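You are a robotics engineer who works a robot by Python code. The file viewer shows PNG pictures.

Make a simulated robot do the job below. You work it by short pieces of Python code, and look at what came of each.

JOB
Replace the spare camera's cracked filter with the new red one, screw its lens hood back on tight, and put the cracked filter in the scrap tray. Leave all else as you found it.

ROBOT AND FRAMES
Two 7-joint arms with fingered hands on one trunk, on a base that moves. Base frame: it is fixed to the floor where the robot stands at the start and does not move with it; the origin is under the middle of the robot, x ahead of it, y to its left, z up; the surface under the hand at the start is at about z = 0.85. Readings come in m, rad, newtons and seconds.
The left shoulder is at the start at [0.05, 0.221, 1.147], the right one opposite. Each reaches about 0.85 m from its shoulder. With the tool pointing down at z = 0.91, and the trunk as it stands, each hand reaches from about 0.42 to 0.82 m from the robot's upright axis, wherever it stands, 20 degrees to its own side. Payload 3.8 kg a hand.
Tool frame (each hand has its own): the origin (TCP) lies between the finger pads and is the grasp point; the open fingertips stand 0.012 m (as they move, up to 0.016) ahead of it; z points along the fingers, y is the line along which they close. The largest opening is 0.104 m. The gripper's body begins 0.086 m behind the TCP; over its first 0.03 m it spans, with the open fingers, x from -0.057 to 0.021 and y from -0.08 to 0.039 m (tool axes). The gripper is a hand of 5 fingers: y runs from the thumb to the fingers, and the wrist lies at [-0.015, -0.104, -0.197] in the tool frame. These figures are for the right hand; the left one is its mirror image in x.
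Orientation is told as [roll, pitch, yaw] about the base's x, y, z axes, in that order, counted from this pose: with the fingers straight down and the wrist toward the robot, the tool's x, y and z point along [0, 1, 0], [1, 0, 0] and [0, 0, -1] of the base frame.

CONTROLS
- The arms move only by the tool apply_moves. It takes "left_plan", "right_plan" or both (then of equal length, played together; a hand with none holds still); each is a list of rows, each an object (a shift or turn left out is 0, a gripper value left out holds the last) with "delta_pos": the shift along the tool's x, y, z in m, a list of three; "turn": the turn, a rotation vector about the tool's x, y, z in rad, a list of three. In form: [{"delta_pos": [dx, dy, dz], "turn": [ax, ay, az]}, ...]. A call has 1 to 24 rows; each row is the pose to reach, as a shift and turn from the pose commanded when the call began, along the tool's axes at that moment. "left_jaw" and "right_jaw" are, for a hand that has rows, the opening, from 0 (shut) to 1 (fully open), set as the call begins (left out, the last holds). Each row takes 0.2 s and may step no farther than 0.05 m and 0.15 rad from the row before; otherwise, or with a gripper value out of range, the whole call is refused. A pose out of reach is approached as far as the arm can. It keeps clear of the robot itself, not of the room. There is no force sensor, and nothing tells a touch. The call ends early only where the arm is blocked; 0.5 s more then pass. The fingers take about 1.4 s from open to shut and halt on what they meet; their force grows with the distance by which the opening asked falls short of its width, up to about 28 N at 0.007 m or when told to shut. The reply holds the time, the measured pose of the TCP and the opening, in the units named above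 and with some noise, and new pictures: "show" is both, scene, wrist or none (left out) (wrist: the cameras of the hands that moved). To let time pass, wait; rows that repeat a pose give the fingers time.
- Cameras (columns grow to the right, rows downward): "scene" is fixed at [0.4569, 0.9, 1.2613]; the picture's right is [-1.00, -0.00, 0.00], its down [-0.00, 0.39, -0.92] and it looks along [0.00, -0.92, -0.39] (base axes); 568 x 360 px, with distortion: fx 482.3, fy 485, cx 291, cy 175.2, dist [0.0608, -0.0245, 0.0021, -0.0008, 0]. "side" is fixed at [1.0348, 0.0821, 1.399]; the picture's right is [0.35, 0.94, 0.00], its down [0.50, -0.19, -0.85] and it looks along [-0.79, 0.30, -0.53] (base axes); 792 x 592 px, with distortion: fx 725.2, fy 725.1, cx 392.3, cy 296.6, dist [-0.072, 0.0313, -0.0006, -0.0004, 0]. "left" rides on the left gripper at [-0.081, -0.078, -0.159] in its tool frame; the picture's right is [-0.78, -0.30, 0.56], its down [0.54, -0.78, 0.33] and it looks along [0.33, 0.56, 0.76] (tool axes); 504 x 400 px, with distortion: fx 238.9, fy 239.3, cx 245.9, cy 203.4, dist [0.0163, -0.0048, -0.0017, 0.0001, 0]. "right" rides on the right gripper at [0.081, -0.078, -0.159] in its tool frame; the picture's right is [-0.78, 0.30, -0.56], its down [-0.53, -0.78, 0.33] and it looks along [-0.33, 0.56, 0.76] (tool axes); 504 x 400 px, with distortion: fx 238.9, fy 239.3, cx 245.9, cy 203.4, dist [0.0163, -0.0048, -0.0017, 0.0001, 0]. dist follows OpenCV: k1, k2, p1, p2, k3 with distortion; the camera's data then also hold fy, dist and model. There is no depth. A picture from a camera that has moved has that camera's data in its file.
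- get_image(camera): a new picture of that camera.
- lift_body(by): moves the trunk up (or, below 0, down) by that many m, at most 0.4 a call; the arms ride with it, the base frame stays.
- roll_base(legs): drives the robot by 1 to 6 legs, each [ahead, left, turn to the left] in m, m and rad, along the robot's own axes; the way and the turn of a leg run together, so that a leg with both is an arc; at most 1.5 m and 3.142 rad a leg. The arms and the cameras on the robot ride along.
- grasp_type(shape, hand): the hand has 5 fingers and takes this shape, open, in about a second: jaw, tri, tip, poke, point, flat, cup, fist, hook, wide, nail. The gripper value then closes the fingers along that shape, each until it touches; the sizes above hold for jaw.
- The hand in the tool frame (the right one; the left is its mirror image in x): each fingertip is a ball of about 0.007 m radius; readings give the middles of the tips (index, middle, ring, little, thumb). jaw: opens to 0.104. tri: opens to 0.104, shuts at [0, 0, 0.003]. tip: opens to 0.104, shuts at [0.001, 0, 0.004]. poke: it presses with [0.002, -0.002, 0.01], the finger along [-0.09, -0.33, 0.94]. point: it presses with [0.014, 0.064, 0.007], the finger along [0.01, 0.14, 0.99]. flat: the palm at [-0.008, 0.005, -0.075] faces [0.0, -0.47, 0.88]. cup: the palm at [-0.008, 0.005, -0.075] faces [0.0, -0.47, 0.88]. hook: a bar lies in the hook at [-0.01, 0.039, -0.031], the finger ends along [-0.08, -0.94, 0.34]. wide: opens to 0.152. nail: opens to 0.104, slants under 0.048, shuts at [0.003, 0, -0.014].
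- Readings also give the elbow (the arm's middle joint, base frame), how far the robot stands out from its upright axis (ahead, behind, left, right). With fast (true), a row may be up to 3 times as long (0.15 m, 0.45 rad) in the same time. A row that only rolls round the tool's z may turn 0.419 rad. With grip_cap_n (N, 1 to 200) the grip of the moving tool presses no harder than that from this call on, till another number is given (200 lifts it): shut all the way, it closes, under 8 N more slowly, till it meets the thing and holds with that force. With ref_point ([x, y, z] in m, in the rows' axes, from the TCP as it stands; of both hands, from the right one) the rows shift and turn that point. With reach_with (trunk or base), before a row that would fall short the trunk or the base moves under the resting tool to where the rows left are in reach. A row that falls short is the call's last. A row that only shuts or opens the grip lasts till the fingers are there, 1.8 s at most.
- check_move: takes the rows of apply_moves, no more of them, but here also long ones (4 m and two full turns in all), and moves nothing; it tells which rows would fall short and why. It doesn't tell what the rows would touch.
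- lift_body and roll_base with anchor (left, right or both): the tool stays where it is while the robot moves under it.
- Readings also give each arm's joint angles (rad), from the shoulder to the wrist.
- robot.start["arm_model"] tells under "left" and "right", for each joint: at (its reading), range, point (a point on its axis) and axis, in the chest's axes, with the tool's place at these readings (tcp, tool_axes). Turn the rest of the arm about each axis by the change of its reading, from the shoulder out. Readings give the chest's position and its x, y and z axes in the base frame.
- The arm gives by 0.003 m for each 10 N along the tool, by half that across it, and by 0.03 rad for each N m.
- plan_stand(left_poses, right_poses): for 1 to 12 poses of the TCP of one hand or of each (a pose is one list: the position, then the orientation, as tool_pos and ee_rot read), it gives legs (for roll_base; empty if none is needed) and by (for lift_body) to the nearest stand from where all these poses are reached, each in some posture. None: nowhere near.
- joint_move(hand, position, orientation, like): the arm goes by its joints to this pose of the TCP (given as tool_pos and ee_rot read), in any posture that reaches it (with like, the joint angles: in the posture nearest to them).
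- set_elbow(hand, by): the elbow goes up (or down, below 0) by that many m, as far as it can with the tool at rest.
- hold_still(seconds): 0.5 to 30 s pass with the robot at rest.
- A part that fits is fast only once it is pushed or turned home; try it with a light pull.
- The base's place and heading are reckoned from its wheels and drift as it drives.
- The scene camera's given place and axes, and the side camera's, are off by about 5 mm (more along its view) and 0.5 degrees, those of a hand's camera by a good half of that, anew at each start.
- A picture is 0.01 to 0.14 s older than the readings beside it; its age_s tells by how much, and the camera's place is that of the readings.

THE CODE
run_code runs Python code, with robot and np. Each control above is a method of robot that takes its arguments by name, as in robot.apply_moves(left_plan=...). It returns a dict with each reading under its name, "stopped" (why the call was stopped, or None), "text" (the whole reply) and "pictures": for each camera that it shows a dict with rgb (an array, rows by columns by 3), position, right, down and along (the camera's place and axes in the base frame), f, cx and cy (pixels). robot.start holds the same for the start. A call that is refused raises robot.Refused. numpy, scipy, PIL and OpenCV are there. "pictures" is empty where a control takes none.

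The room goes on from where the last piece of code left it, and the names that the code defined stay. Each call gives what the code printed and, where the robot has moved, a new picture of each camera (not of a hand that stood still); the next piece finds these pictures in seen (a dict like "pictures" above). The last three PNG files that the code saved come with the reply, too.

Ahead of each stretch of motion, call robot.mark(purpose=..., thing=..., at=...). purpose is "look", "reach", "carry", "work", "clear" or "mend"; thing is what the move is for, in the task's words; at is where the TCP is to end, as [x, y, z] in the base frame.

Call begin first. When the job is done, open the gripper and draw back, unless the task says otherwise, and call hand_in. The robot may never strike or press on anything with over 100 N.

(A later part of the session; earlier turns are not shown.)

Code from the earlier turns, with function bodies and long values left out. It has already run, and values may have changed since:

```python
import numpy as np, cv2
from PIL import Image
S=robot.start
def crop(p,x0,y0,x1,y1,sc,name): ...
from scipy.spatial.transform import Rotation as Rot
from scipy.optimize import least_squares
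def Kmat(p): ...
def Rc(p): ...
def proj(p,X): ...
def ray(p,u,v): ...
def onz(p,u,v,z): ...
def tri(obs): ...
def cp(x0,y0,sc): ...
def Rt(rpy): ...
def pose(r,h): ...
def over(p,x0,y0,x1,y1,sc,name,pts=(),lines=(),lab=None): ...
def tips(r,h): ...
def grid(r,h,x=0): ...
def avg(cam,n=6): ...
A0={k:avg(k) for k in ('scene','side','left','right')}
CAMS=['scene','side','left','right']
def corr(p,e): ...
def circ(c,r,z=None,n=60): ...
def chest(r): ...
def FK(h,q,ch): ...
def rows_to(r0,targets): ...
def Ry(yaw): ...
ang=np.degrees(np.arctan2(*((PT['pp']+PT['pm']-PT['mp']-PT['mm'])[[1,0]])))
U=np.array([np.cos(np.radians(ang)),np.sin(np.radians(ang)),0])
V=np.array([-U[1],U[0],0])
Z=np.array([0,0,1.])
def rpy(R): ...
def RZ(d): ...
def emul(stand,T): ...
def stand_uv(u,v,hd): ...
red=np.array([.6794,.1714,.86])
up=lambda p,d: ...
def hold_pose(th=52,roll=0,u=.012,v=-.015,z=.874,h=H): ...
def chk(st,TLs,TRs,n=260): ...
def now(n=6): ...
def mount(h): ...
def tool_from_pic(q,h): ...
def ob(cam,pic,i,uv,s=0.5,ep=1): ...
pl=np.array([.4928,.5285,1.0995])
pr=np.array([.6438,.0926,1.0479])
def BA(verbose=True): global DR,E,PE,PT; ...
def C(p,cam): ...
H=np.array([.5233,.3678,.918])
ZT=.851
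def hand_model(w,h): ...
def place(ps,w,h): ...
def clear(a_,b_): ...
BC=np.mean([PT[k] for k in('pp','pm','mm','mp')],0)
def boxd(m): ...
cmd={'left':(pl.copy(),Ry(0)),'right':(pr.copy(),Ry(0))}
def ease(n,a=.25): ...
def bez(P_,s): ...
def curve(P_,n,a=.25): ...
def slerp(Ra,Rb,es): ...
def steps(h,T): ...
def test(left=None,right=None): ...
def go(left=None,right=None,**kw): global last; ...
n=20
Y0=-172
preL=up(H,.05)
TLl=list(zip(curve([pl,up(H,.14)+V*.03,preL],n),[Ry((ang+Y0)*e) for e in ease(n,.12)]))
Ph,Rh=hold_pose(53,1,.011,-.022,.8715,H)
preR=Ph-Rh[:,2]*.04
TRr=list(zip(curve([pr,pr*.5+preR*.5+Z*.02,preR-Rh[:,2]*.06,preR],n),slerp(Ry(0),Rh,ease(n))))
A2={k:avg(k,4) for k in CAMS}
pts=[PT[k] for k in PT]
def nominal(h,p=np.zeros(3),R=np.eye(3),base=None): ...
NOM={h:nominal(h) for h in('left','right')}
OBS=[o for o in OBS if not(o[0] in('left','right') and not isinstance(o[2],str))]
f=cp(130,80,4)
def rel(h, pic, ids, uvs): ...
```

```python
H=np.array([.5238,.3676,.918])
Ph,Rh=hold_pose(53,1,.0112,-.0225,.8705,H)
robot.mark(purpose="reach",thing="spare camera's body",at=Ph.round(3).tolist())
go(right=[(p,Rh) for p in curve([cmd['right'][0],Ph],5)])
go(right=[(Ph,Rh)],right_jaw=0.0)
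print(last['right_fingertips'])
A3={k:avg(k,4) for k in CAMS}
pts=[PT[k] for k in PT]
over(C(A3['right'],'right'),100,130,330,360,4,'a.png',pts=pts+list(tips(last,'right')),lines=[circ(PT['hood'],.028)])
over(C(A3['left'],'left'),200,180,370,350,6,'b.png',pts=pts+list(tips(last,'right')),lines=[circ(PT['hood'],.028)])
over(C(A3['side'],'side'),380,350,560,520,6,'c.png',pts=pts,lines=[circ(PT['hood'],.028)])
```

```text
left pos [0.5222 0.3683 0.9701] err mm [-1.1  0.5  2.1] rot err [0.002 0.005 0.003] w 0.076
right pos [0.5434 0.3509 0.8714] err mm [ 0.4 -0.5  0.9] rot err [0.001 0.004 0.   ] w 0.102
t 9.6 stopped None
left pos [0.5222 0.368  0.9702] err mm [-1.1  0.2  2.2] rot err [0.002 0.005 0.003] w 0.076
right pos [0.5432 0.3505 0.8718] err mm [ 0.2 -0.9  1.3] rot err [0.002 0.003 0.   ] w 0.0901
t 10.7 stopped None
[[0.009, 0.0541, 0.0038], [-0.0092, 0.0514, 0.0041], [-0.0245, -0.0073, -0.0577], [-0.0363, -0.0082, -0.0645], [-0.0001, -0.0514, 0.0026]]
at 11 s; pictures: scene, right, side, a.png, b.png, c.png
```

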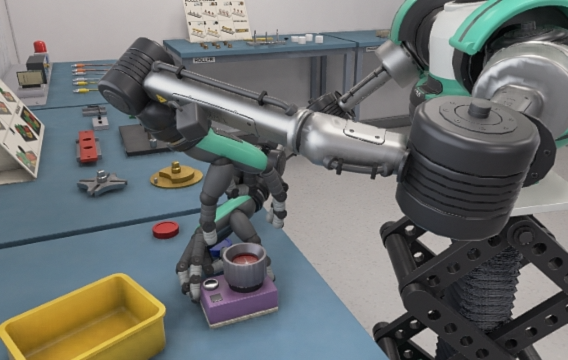

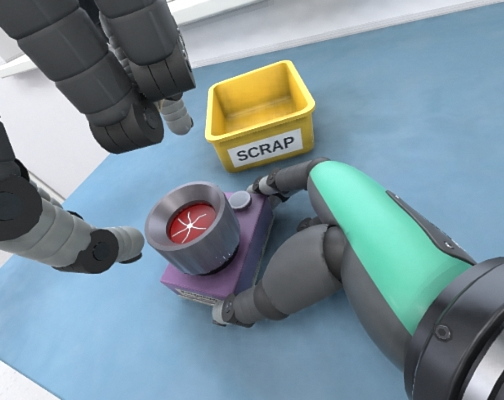

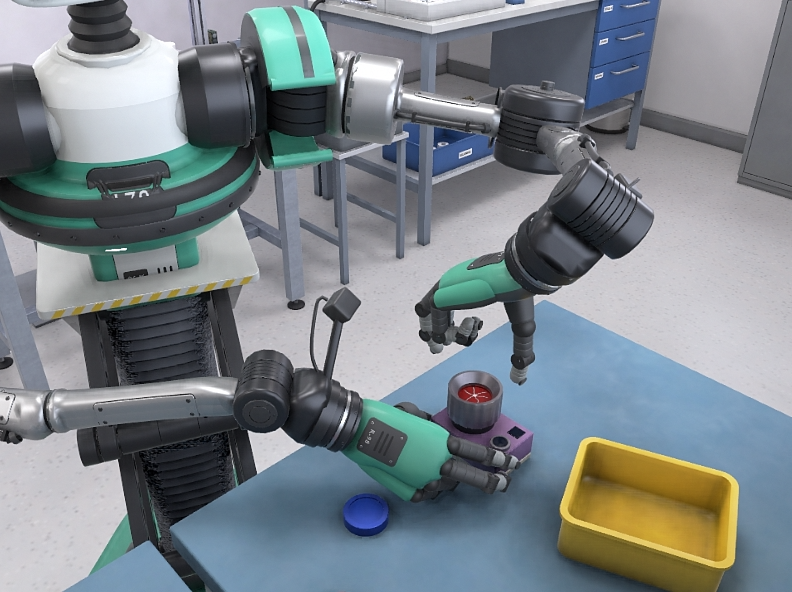

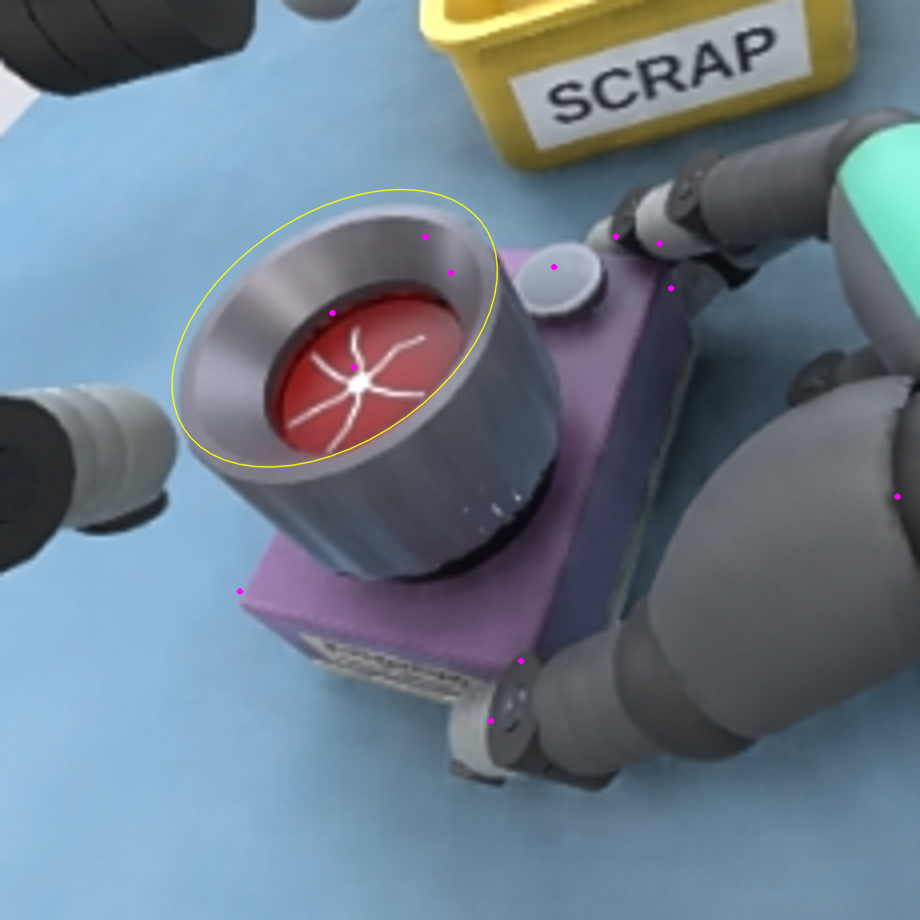

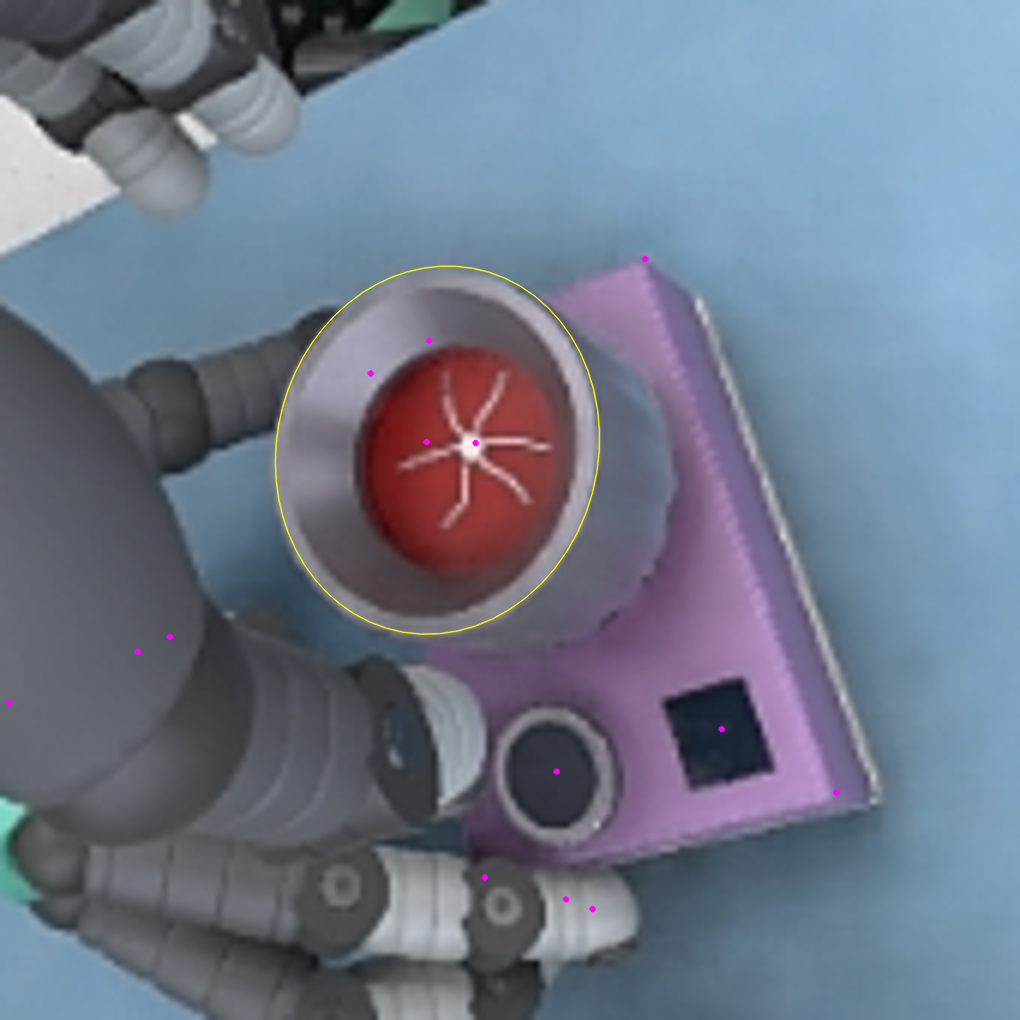

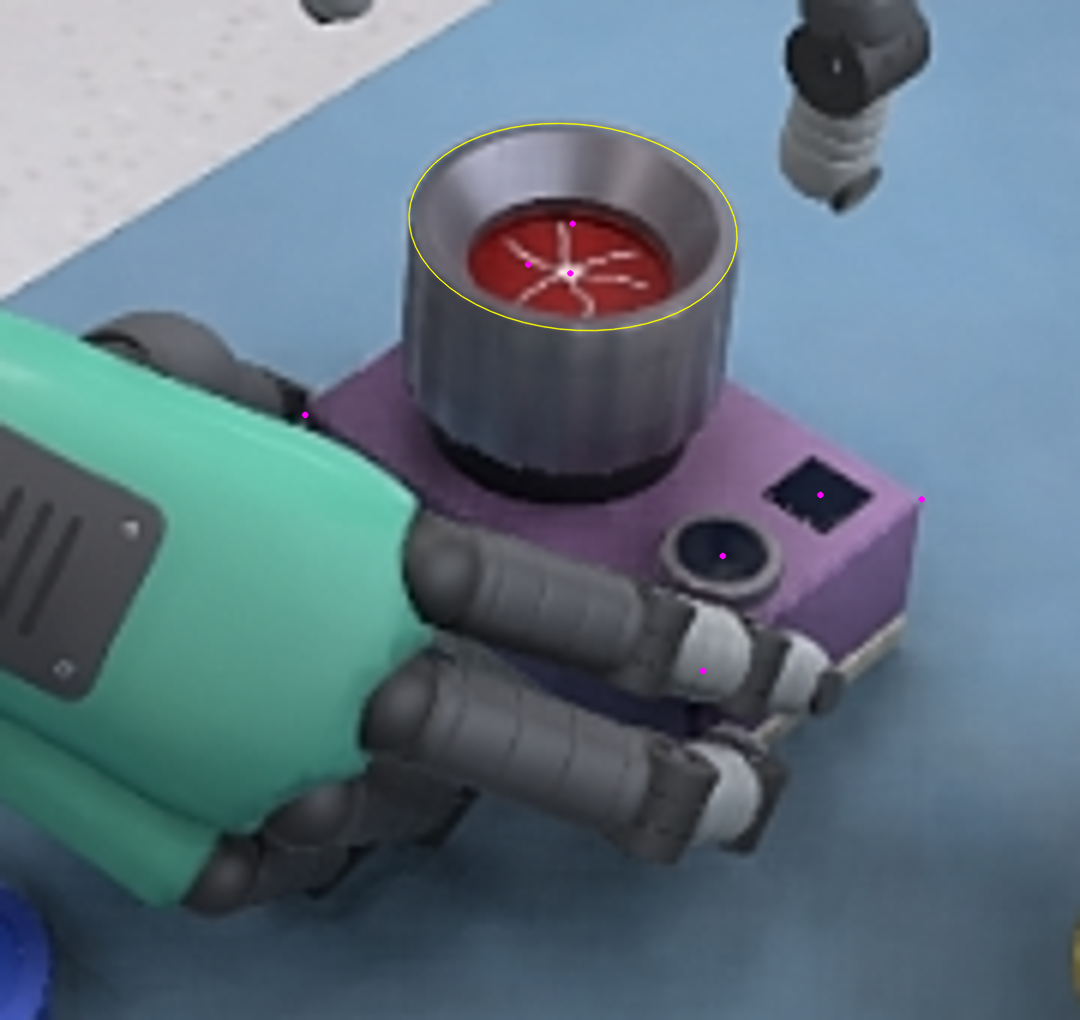

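```python
for h in('left','right'):
    q=A3[h];p,R=pose(last,h);print(h,(R.T@(q['position']-p)).round(4),(R.T@Rc(q).T).T.round(4))
for y in(-30,-20,-10,0,10):
    print(y,end=' ');test(left=[(H,Ry(ang+Y0)),(H,Ry(ang-90)),(H,Ry(ang+y))])
for y in(-180,-185,-190,-200):
    print(y,end=' ');test(left=[(H,Ry(ang+Y0)),(H,Ry(ang+y))])
for y in(-80,-100,-120,-140):
    print('red',y,end=' ');test(left=[(up(H,.06),Ry(ang+y)),(up(H,.07)+U*.08-V*.1,Ry(ang+y)),(up(red,.08),Ry(ang+y)),(red,Ry(ang+y))])
```

```text
left [-0.0805 -0.0793 -0.1577] [[-0.7766 -0.2961  0.556 ]
 [ 0.5344 -0.7771  0.3326]
 [ 0.3336  0.5555  0.7616]]
right [ 0.0798 -0.079  -0.1579] [[-0.7753  0.2973 -0.5573]
 [-0.5361 -0.7764  0.3314]
 [-0.3342  0.5556  0.7612]]
-30 [(np.float64(0.05), 1.431)] every row is in reach
-20 [(np.float64(0.05), 1.431)] every row is in reach
-10 [(np.float64(0.05), 1.431)] every row is in reach
0 [(np.float64(0.05), 1.571)] every row is in reach
10 [(np.float64(0.05), 1.745)] left hand would fall short: row 3 (row 3: joint 6, 7 at its end (1 is at the shoulder); short by 0.001 m and 1.833 rad; another posture of the arm reaches the last pose; with reach_with the robot looks for a place from which the rows are in reach)
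-180 [(np.float64(0.05), 0.14)] every row is in reach
-185 [(np.float64(0.05), 0.227)] every row is in reach
-190 [(np.float64(0.05), 0.314)] every row is in reach
-200 [(np.float64(0.05), 0.489)] every row is in reach
red -80 [(np.float64(0.151), 1.606)] every row is in reach
red -100 [(np.float64(0.151), 1.257)] every row is in reach
red -120 [(np.float64(0.151), 0.908)] every row is in reach
red -140 [(np.float64(0.151), 0.559)] every row is in reach
at 11 s; pictures: scene, side
```

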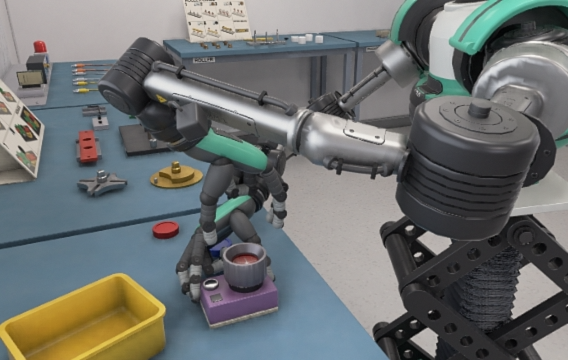

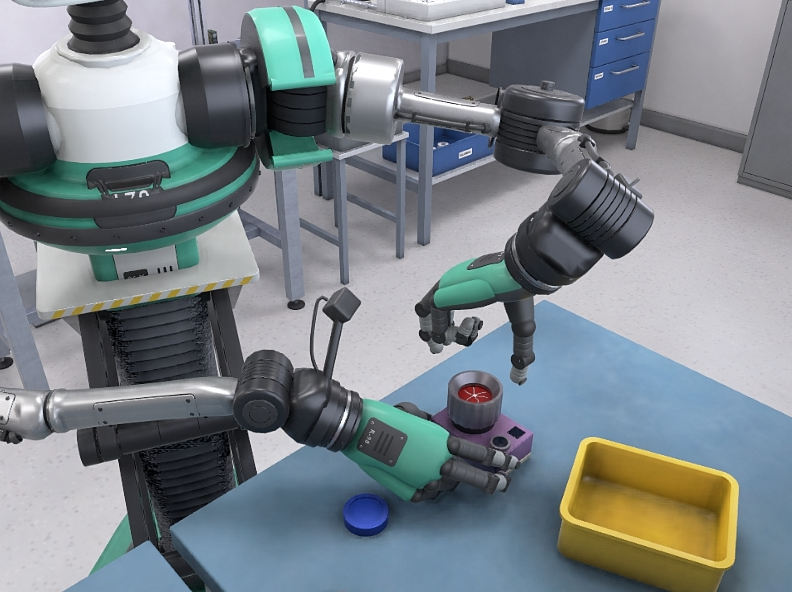

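```python
YA,YB=-180,-20
HG=H+[.0008,0,-.001]   # commanded point that puts the measured TCP on the lens axis
robot.mark(purpose="reach",thing="lens hood",at=HG.round(3).tolist())
es=ease(6)
go(left=list(zip(curve([cmd['left'][0],up(HG,.03),HG],6),[Ry(ang+Y0+(YA-Y0)*e) for e in es])))
go(left=[cmd['left']],left_jaw=0.0)
print(last['left_fingertips'],last['left_joint angles'])
A4={k:avg(k,4) for k in CAMS}
over(C(A4['right'],'right'),100,130,330,360,4,'a.png',pts=list(tips(last,'left')))
over(C(A4['left'],'left'),170,150,370,350,5,'b.png',lines=[circ(PT['hood'],.028)])
over(C(A4['side'],'side'),380,330,560,500,6,'c.png',pts=list(tips(last,'left')),lines=[circ(PT['hood'],.028)])
def sweep(p0,p1,y0,y1,n=None,a=.12):
    n=n or int(np.ceil(np.radians(abs(y1-y0))/.128));return [(p0+(p1-p0)*e,Ry(ang+y0+(y1-y0)*e)) for e in ease(n,a)]
T=sweep(HG,up(HG,.0015),YA,YB);print(len(T));test(left=T)
```

```text
left pos [0.523  0.3669 0.9174] err mm [-1.6 -0.7  0.4] rot err [ 0.001  0.    -0.002] w 0.076
right pos [0.5412 0.3512 0.8718] err mm [-1.8 -0.2  1.3] rot err [ 0.003 -0.     0.002] w 0.0881
t 12.3 stopped None
left pos [0.5229 0.3668 0.9178] err mm [-1.7 -0.8  0.8] rot err [ 0.001  0.    -0.002] w 0.0447
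right pos [0.5412 0.3512 0.8718] err mm [-1.8 -0.2  1.3] rot err [ 0.003 -0.     0.002] w 0.0881
t 14.2 stopped None
[[-0.0088, 0.0322, 0.0042], [0.0086, 0.0311, 0.0049], [0.0255, -0.0077, -0.0603], [0.036, -0.0077, -0.0663], [-0.0005, -0.0322, 0.0027]] [1.381, 1.044, -1.227, 1.592, 1.958, -1.993, -2.086]
22
[(np.float64(0.0), 0.139)] every row is in reach
at 14 s; pictures: scene, left, side, a.png, b.png, c.png
```

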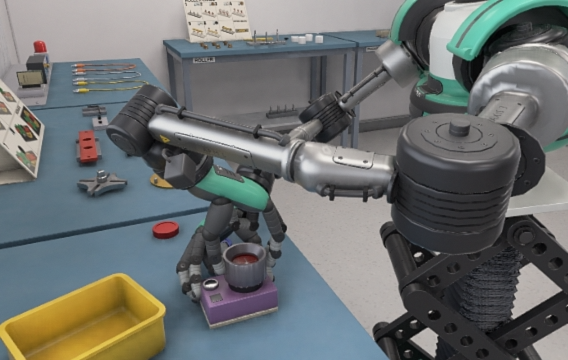

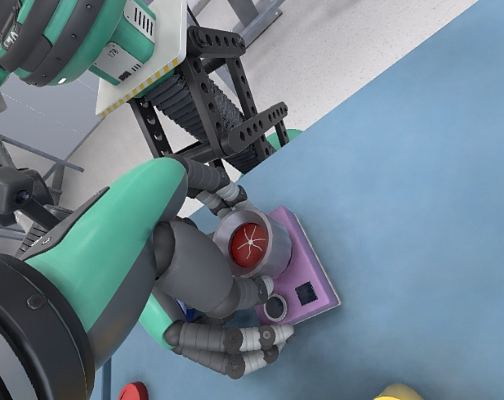

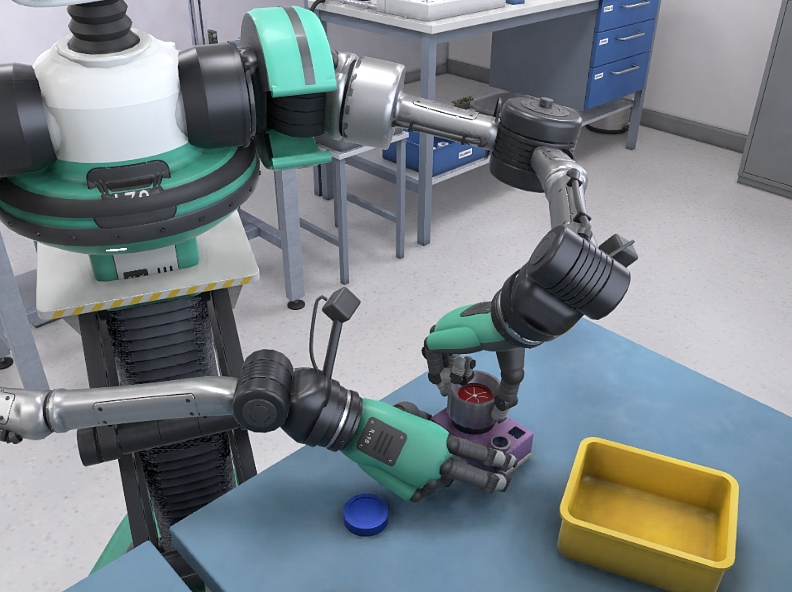

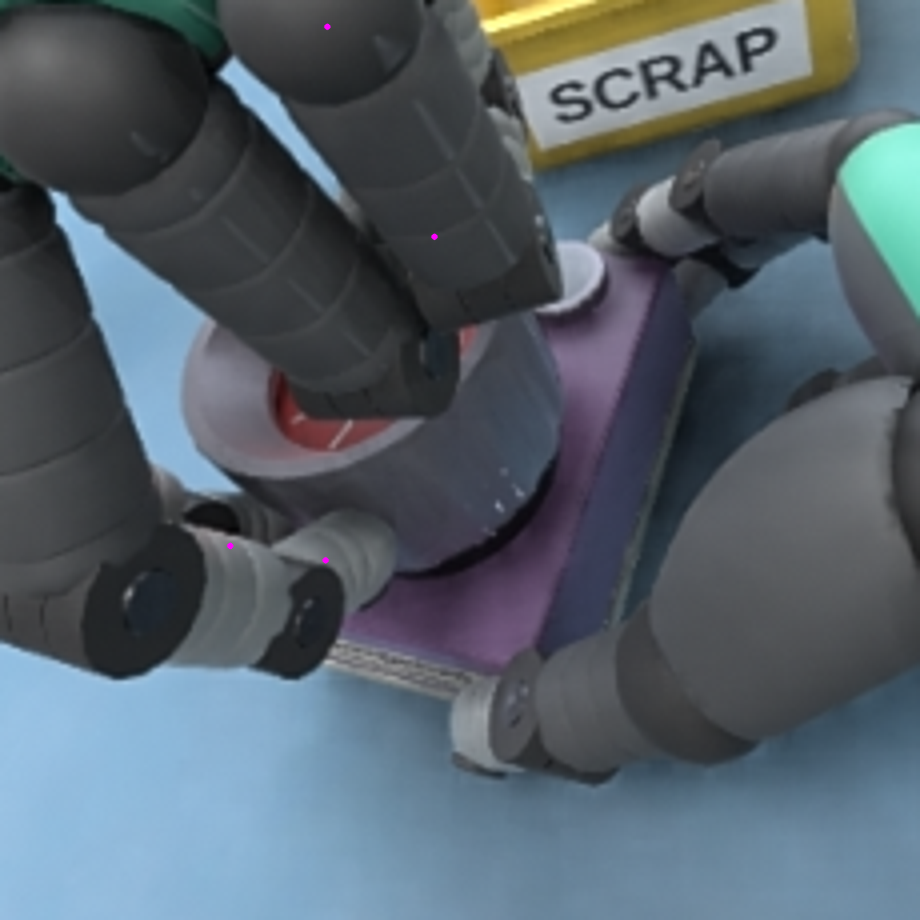

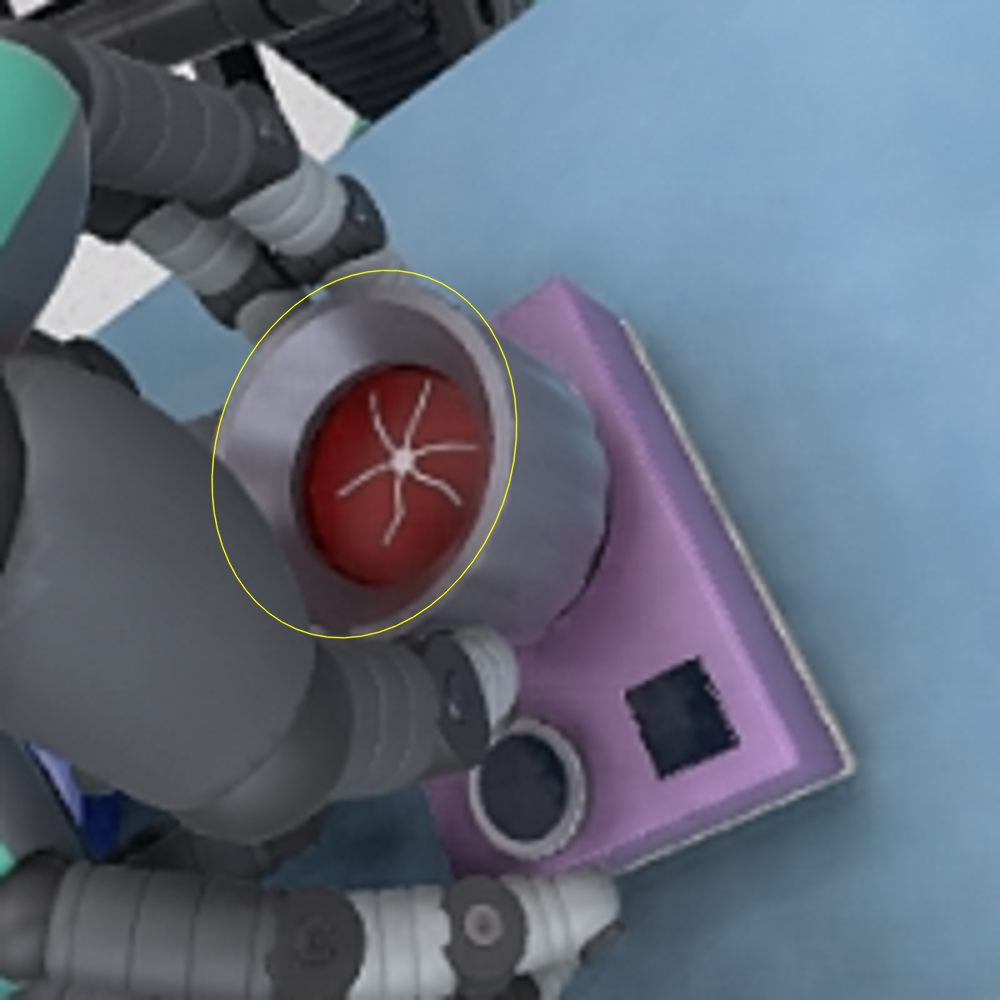

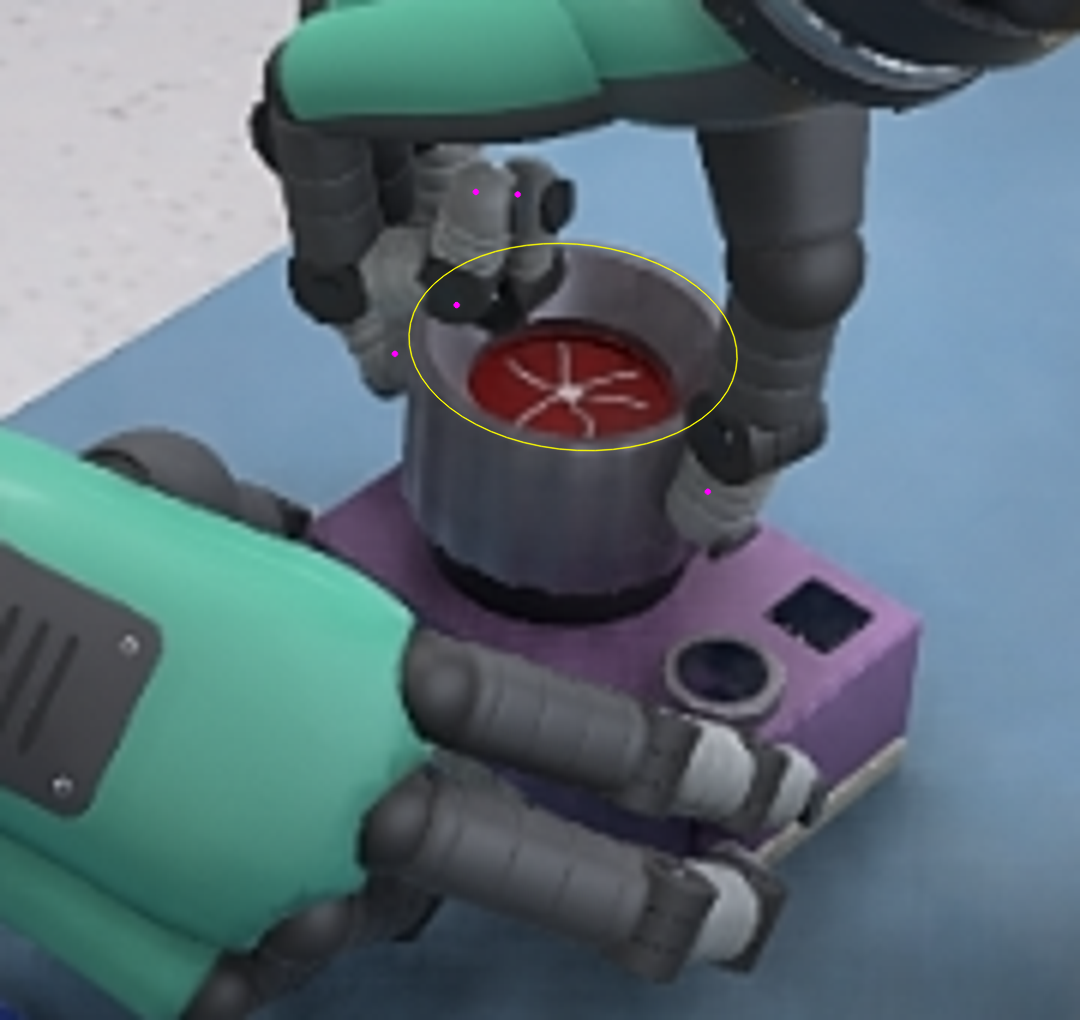

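```python
robot.mark(purpose="work",thing="lens hood (unscrew)",at=up(HG,.0015).round(3).tolist())
go(left=T)
print(last['left_fingertips'],last['left_joint angles'])
A5={k:avg(k,4) for k in CAMS}
def show(A,name='a.png',extra=()):
    L=[circ(PT['hood'],.028)]+list(extra);pts=[PT[k] for k in('pp','win','btn','mp','mm')]
    i1=over(C(A['side'],'side'),400,330,550,490,5,None,pts=pts,lines=L)
    i2=over(C(A['scene'],'scene'),185,220,295,334,7,None,pts=pts,lines=L)
    Image.fromarray(np.hstack([i1[:798],i2[:798]])).save(name)
show(A5)
over(A5['right'],100,130,330,360,4,'b.png');over(A5['left'],170,150,370,350,5,'c.png')
```

```text
left pos [0.5245 0.3683 0.9188] err mm [-0.1  0.7  0.3] rot err [-0.003  0.003  0.004] w 0.0424
right pos [0.5422 0.3504 0.8714] err mm [-0.8 -1.   0.9] rot err [ 0.006 -0.009  0.007] w 0.0894
t 19.1 stopped None
[[-0.0095, 0.0309, 0.0037], [0.0086, 0.0311, 0.0049], [0.0255, -0.0033, -0.0647], [0.037, -0.0051, -0.0711], [-0.0001, -0.0336, 0.0032]] [1.204, 1.663, -1.185, 2.433, 0.969, -1.063, 1.019]
at 19 s; pictures: scene, left, side, a.png, b.png, c.png
```

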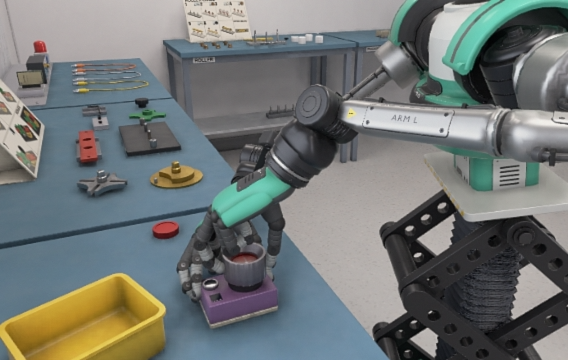

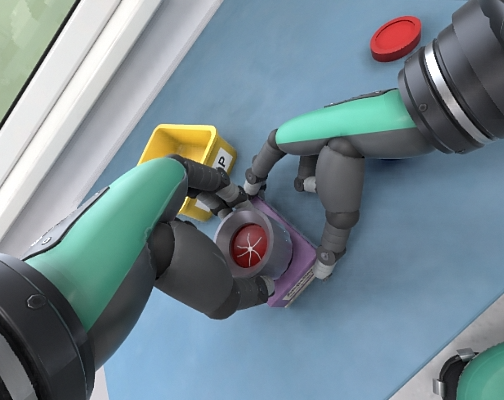

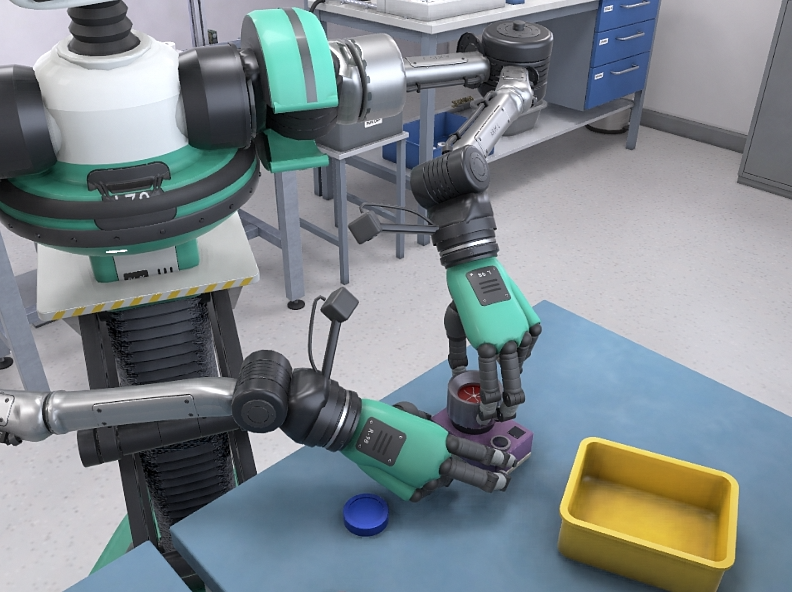

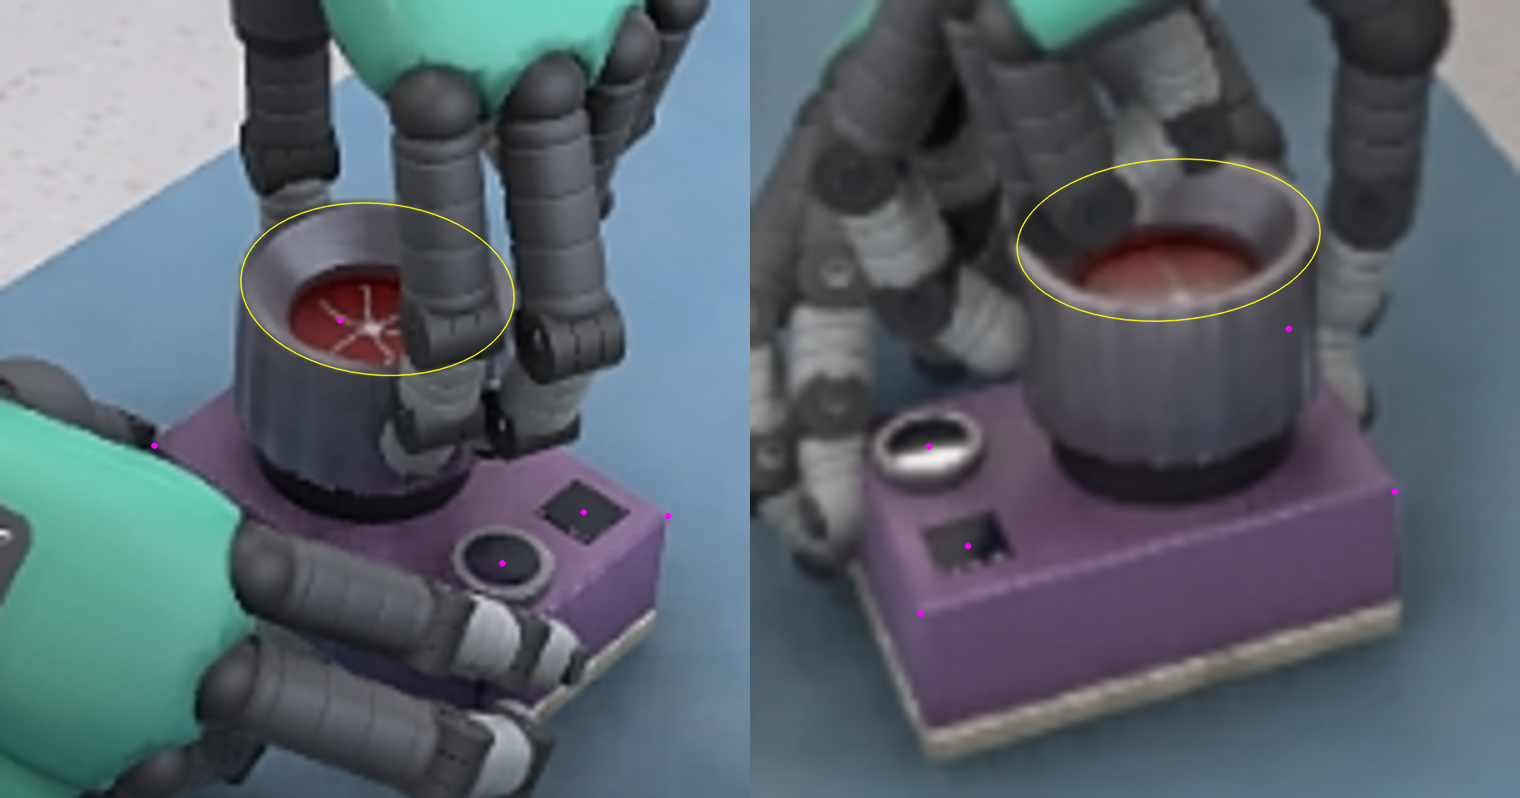

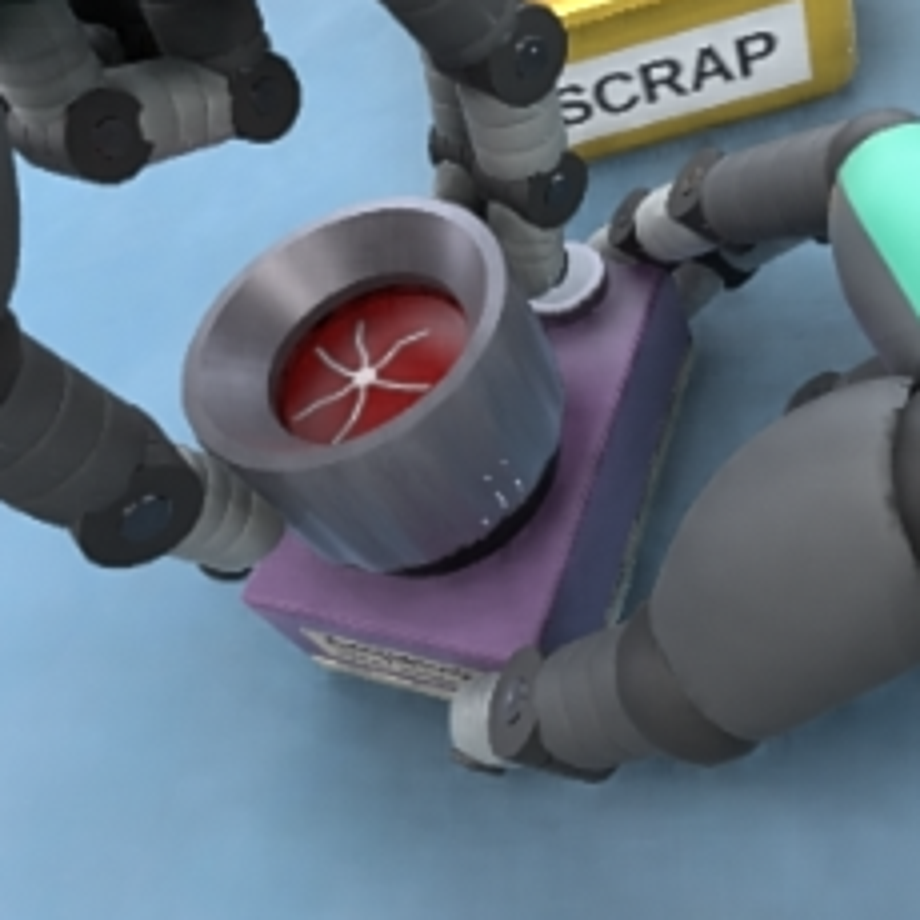

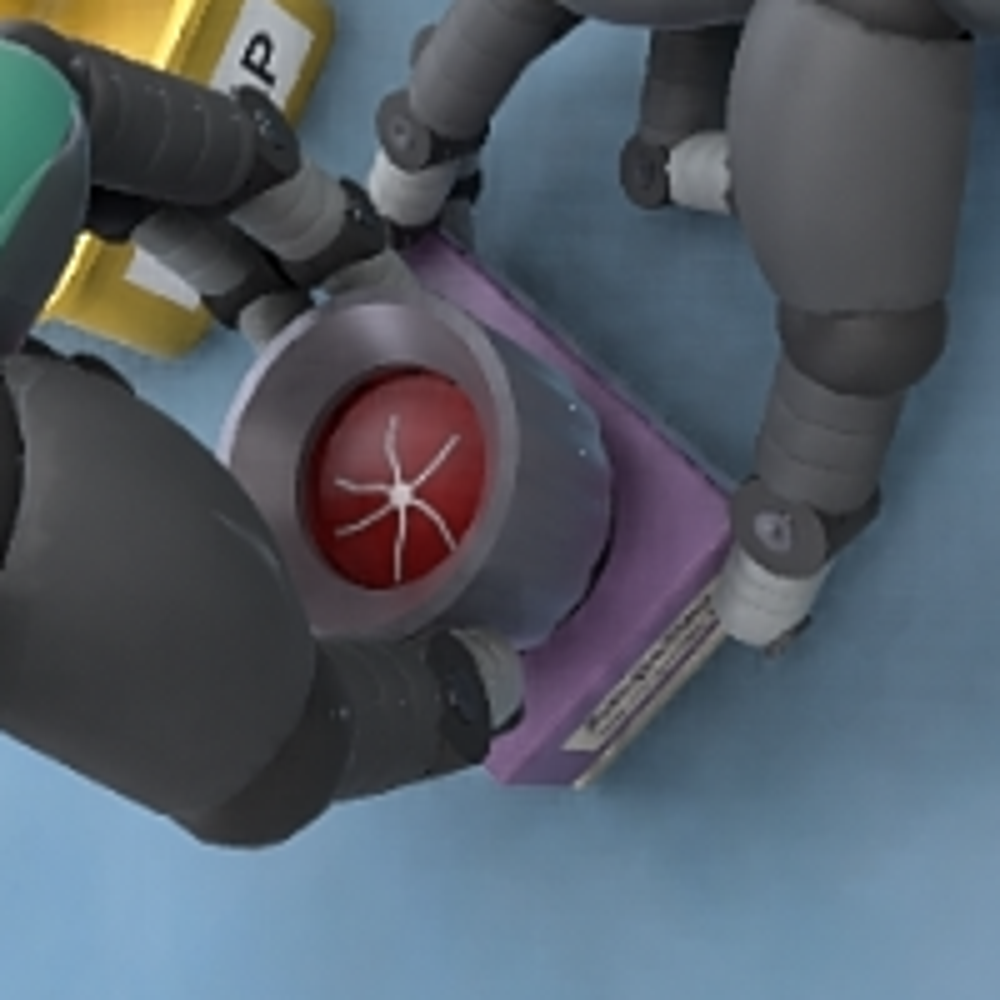

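```python
from scipy.ndimage import map_coordinates,gaussian_filter
def samp(img,uv): return np.stack([map_coordinates(img[...,k],[uv[:,1],uv[:,0]],order=1) for k in range(3)],1)
def align(pa,pb,X,dofs=3,blur=.7):
    # shift of the 3-D points X between pictures pa and pb (same camera pose), photometric
    ia=gaussian_filter(pa['rgb'],(blur,blur,0));ib=gaussian_filter(pb['rgb'],(blur,blur,0));ref=samp(ia,proj(pa,X))
    def res(x):
        s=samp(ib,proj(pa,X)+x[:2]);return ((s-s.mean(0))/s.std(0)-(ref-ref.mean(0))/ref.std(0)).ravel()
    return least_squares(res,np.zeros(2),x_scale=1,diff_step=None,loss='soft_l1',f_scale=.3).x
RC=corr(nominal('right',Ph,Rh,A3['right']),E['right'])
def rc(A): return dict(RC,rgb=A['right']['rgb'])
ims=[over(rc(A),135,165,275,315,6,None,lines=[circ(PT['hood'],.0275)]) for A in(A3,A5)]
Image.fromarray(np.hstack(ims)).save('a.png')
ims=[over(C(A['side'],'side'),440,362,510,440,11,None) for A in(A3,A5)]
Image.fromarray(np.hstack(ims)).save('b.png')
ims=[over(C(A['scene'],'scene'),210,235,280,300,11,None) for A in(A3,A5)]
Image.fromarray(np.hstack(ims)).save('c.png')
```

```text
at 19 s; pictures: a.png, b.png, c.png
```

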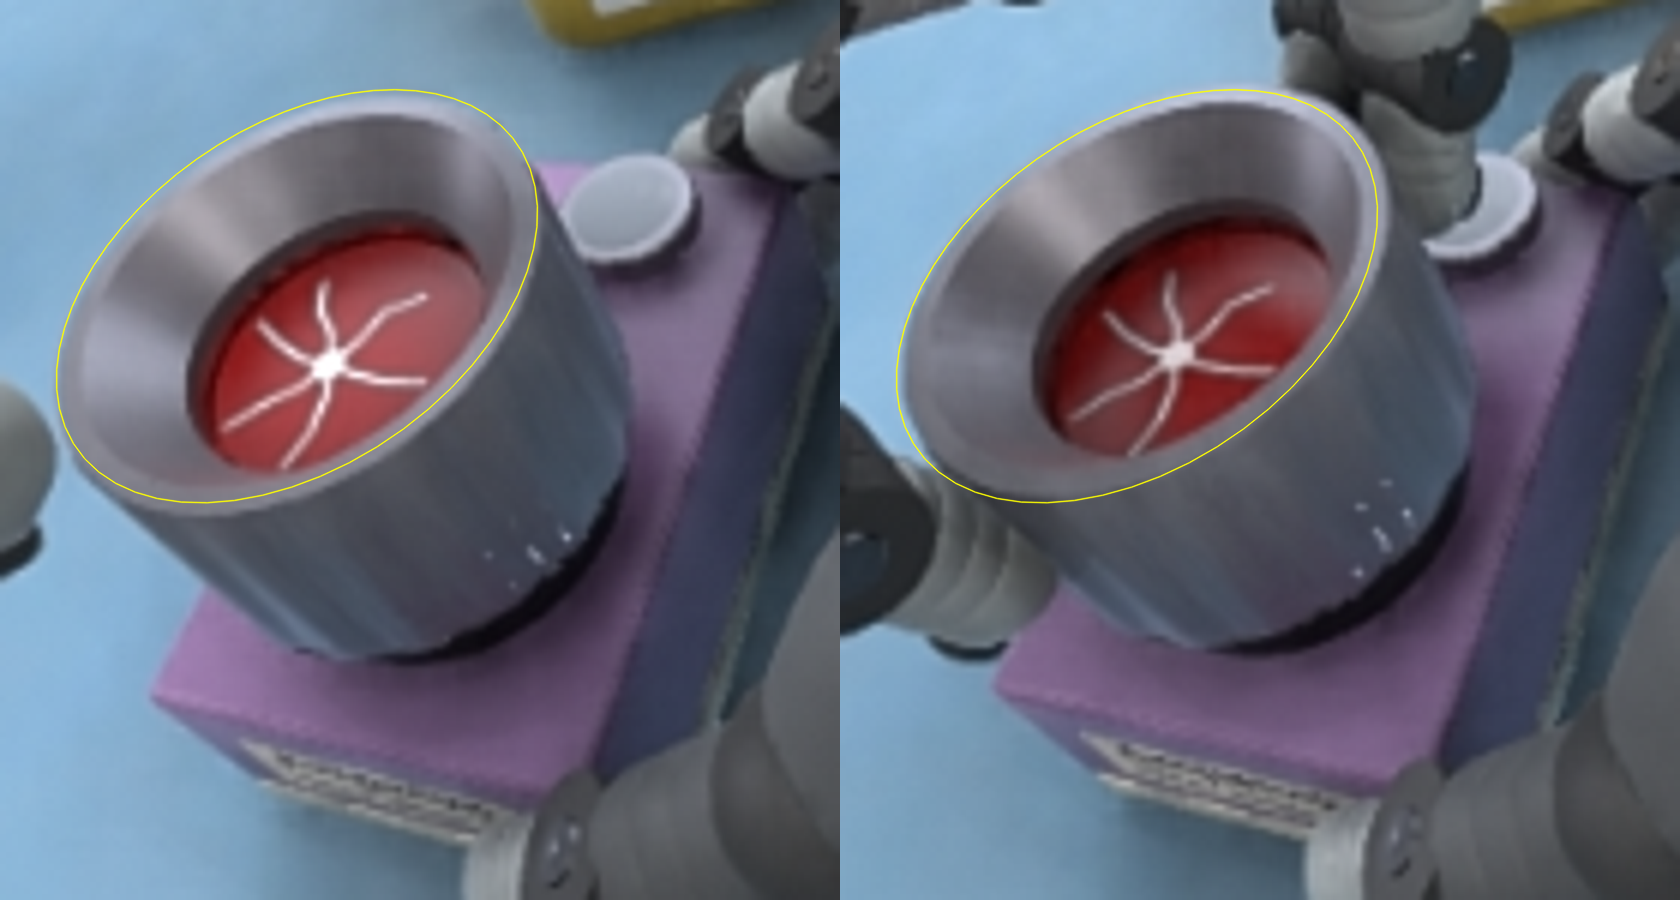

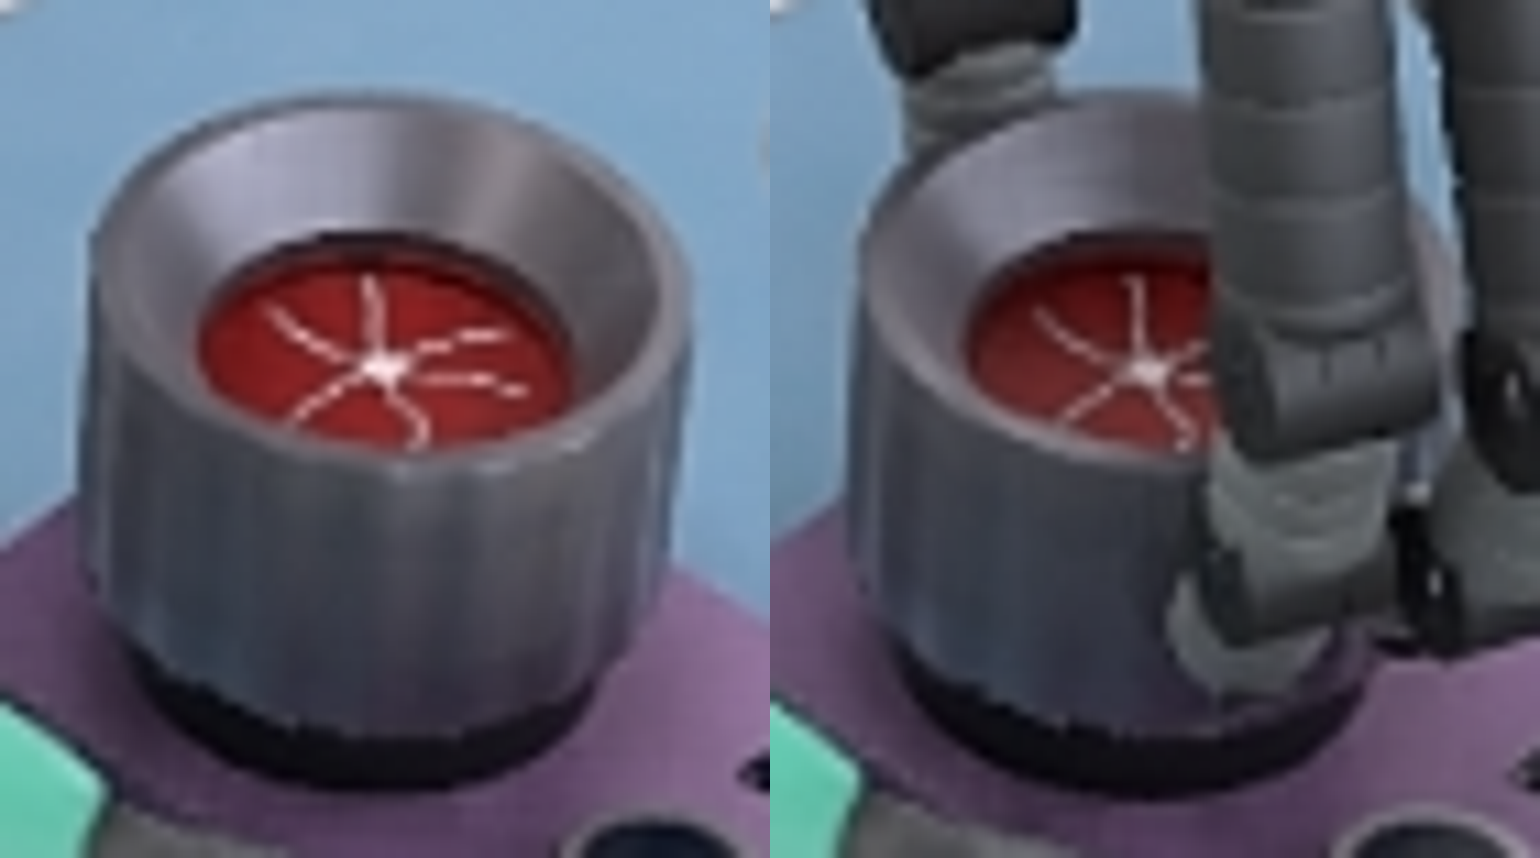

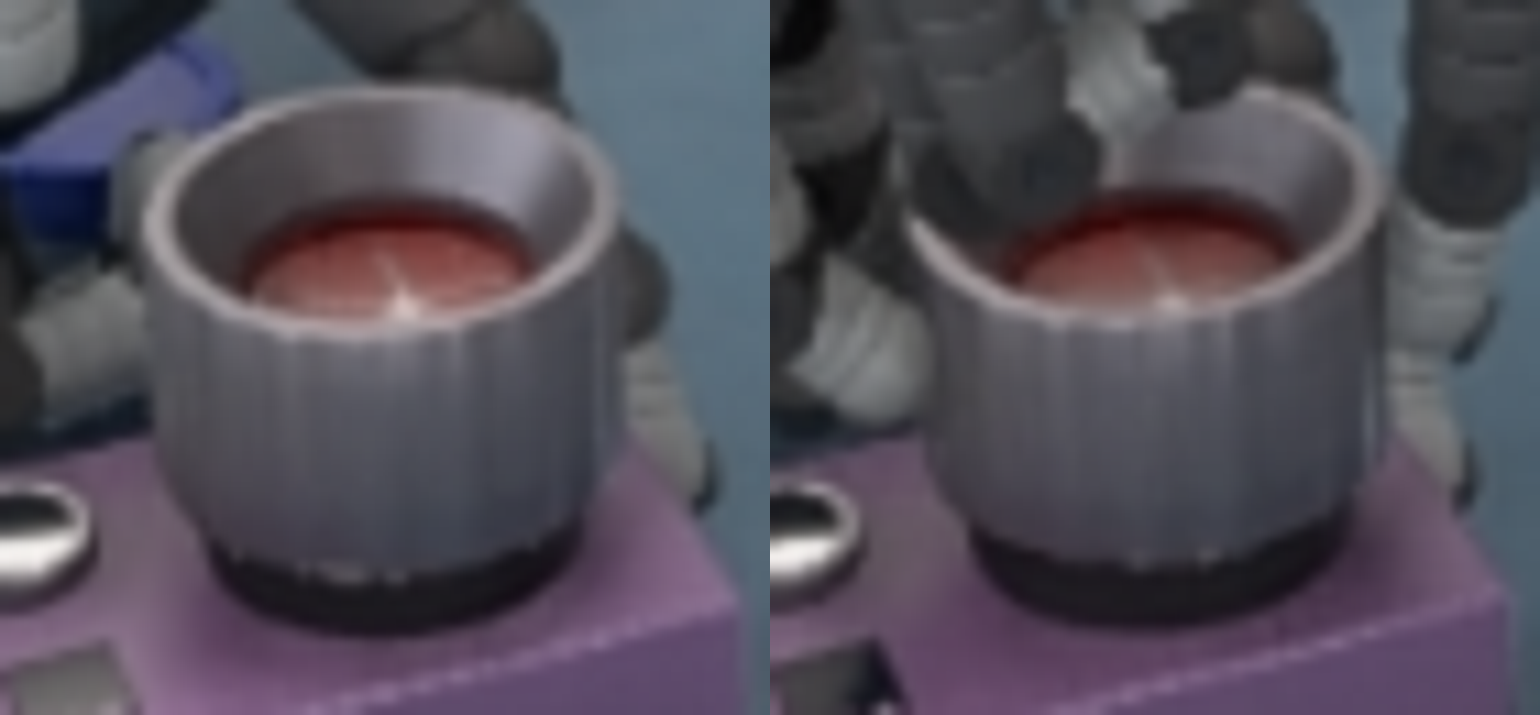

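```python
p0,Rl=cmd['left']
robot.mark(purpose="work",thing="lens hood (light pull)",at=up(p0,.003).round(3).tolist())
go(left=[(up(p0,.0015),Rl),(up(p0,.003),Rl)])
A6={k:avg(k,4) for k in CAMS}
def cmp(Aa,Ab):
    Image.fromarray(np.hstack([over(rc(A),135,155,275,315,6,None,lines=[circ(PT['hood'],.0275)]) for A in(Aa,Ab)])).save('a.png')
    Image.fromarray(np.hstack([over(C(A['scene'],'scene'),195,230,285,330,8,None,pts=[PT[k] for k in('pp','win','btn','mp')]) for A in(Aa,Ab)])).save('b.png')
cmp(A5,A6)
```

```text
left pos [0.5245 0.3675 0.9208] err mm [-0.1 -0.1 -0.7] rot err [-0.001  0.006  0.006] w 0.0424
right pos [0.5424 0.3506 0.8716] err mm [-0.6 -0.8  1.1] rot err [ 0.007 -0.006  0.003] w 0.0894
t 19.9 stopped None
at 20 s; pictures: scene, side, a.png, b.png
```

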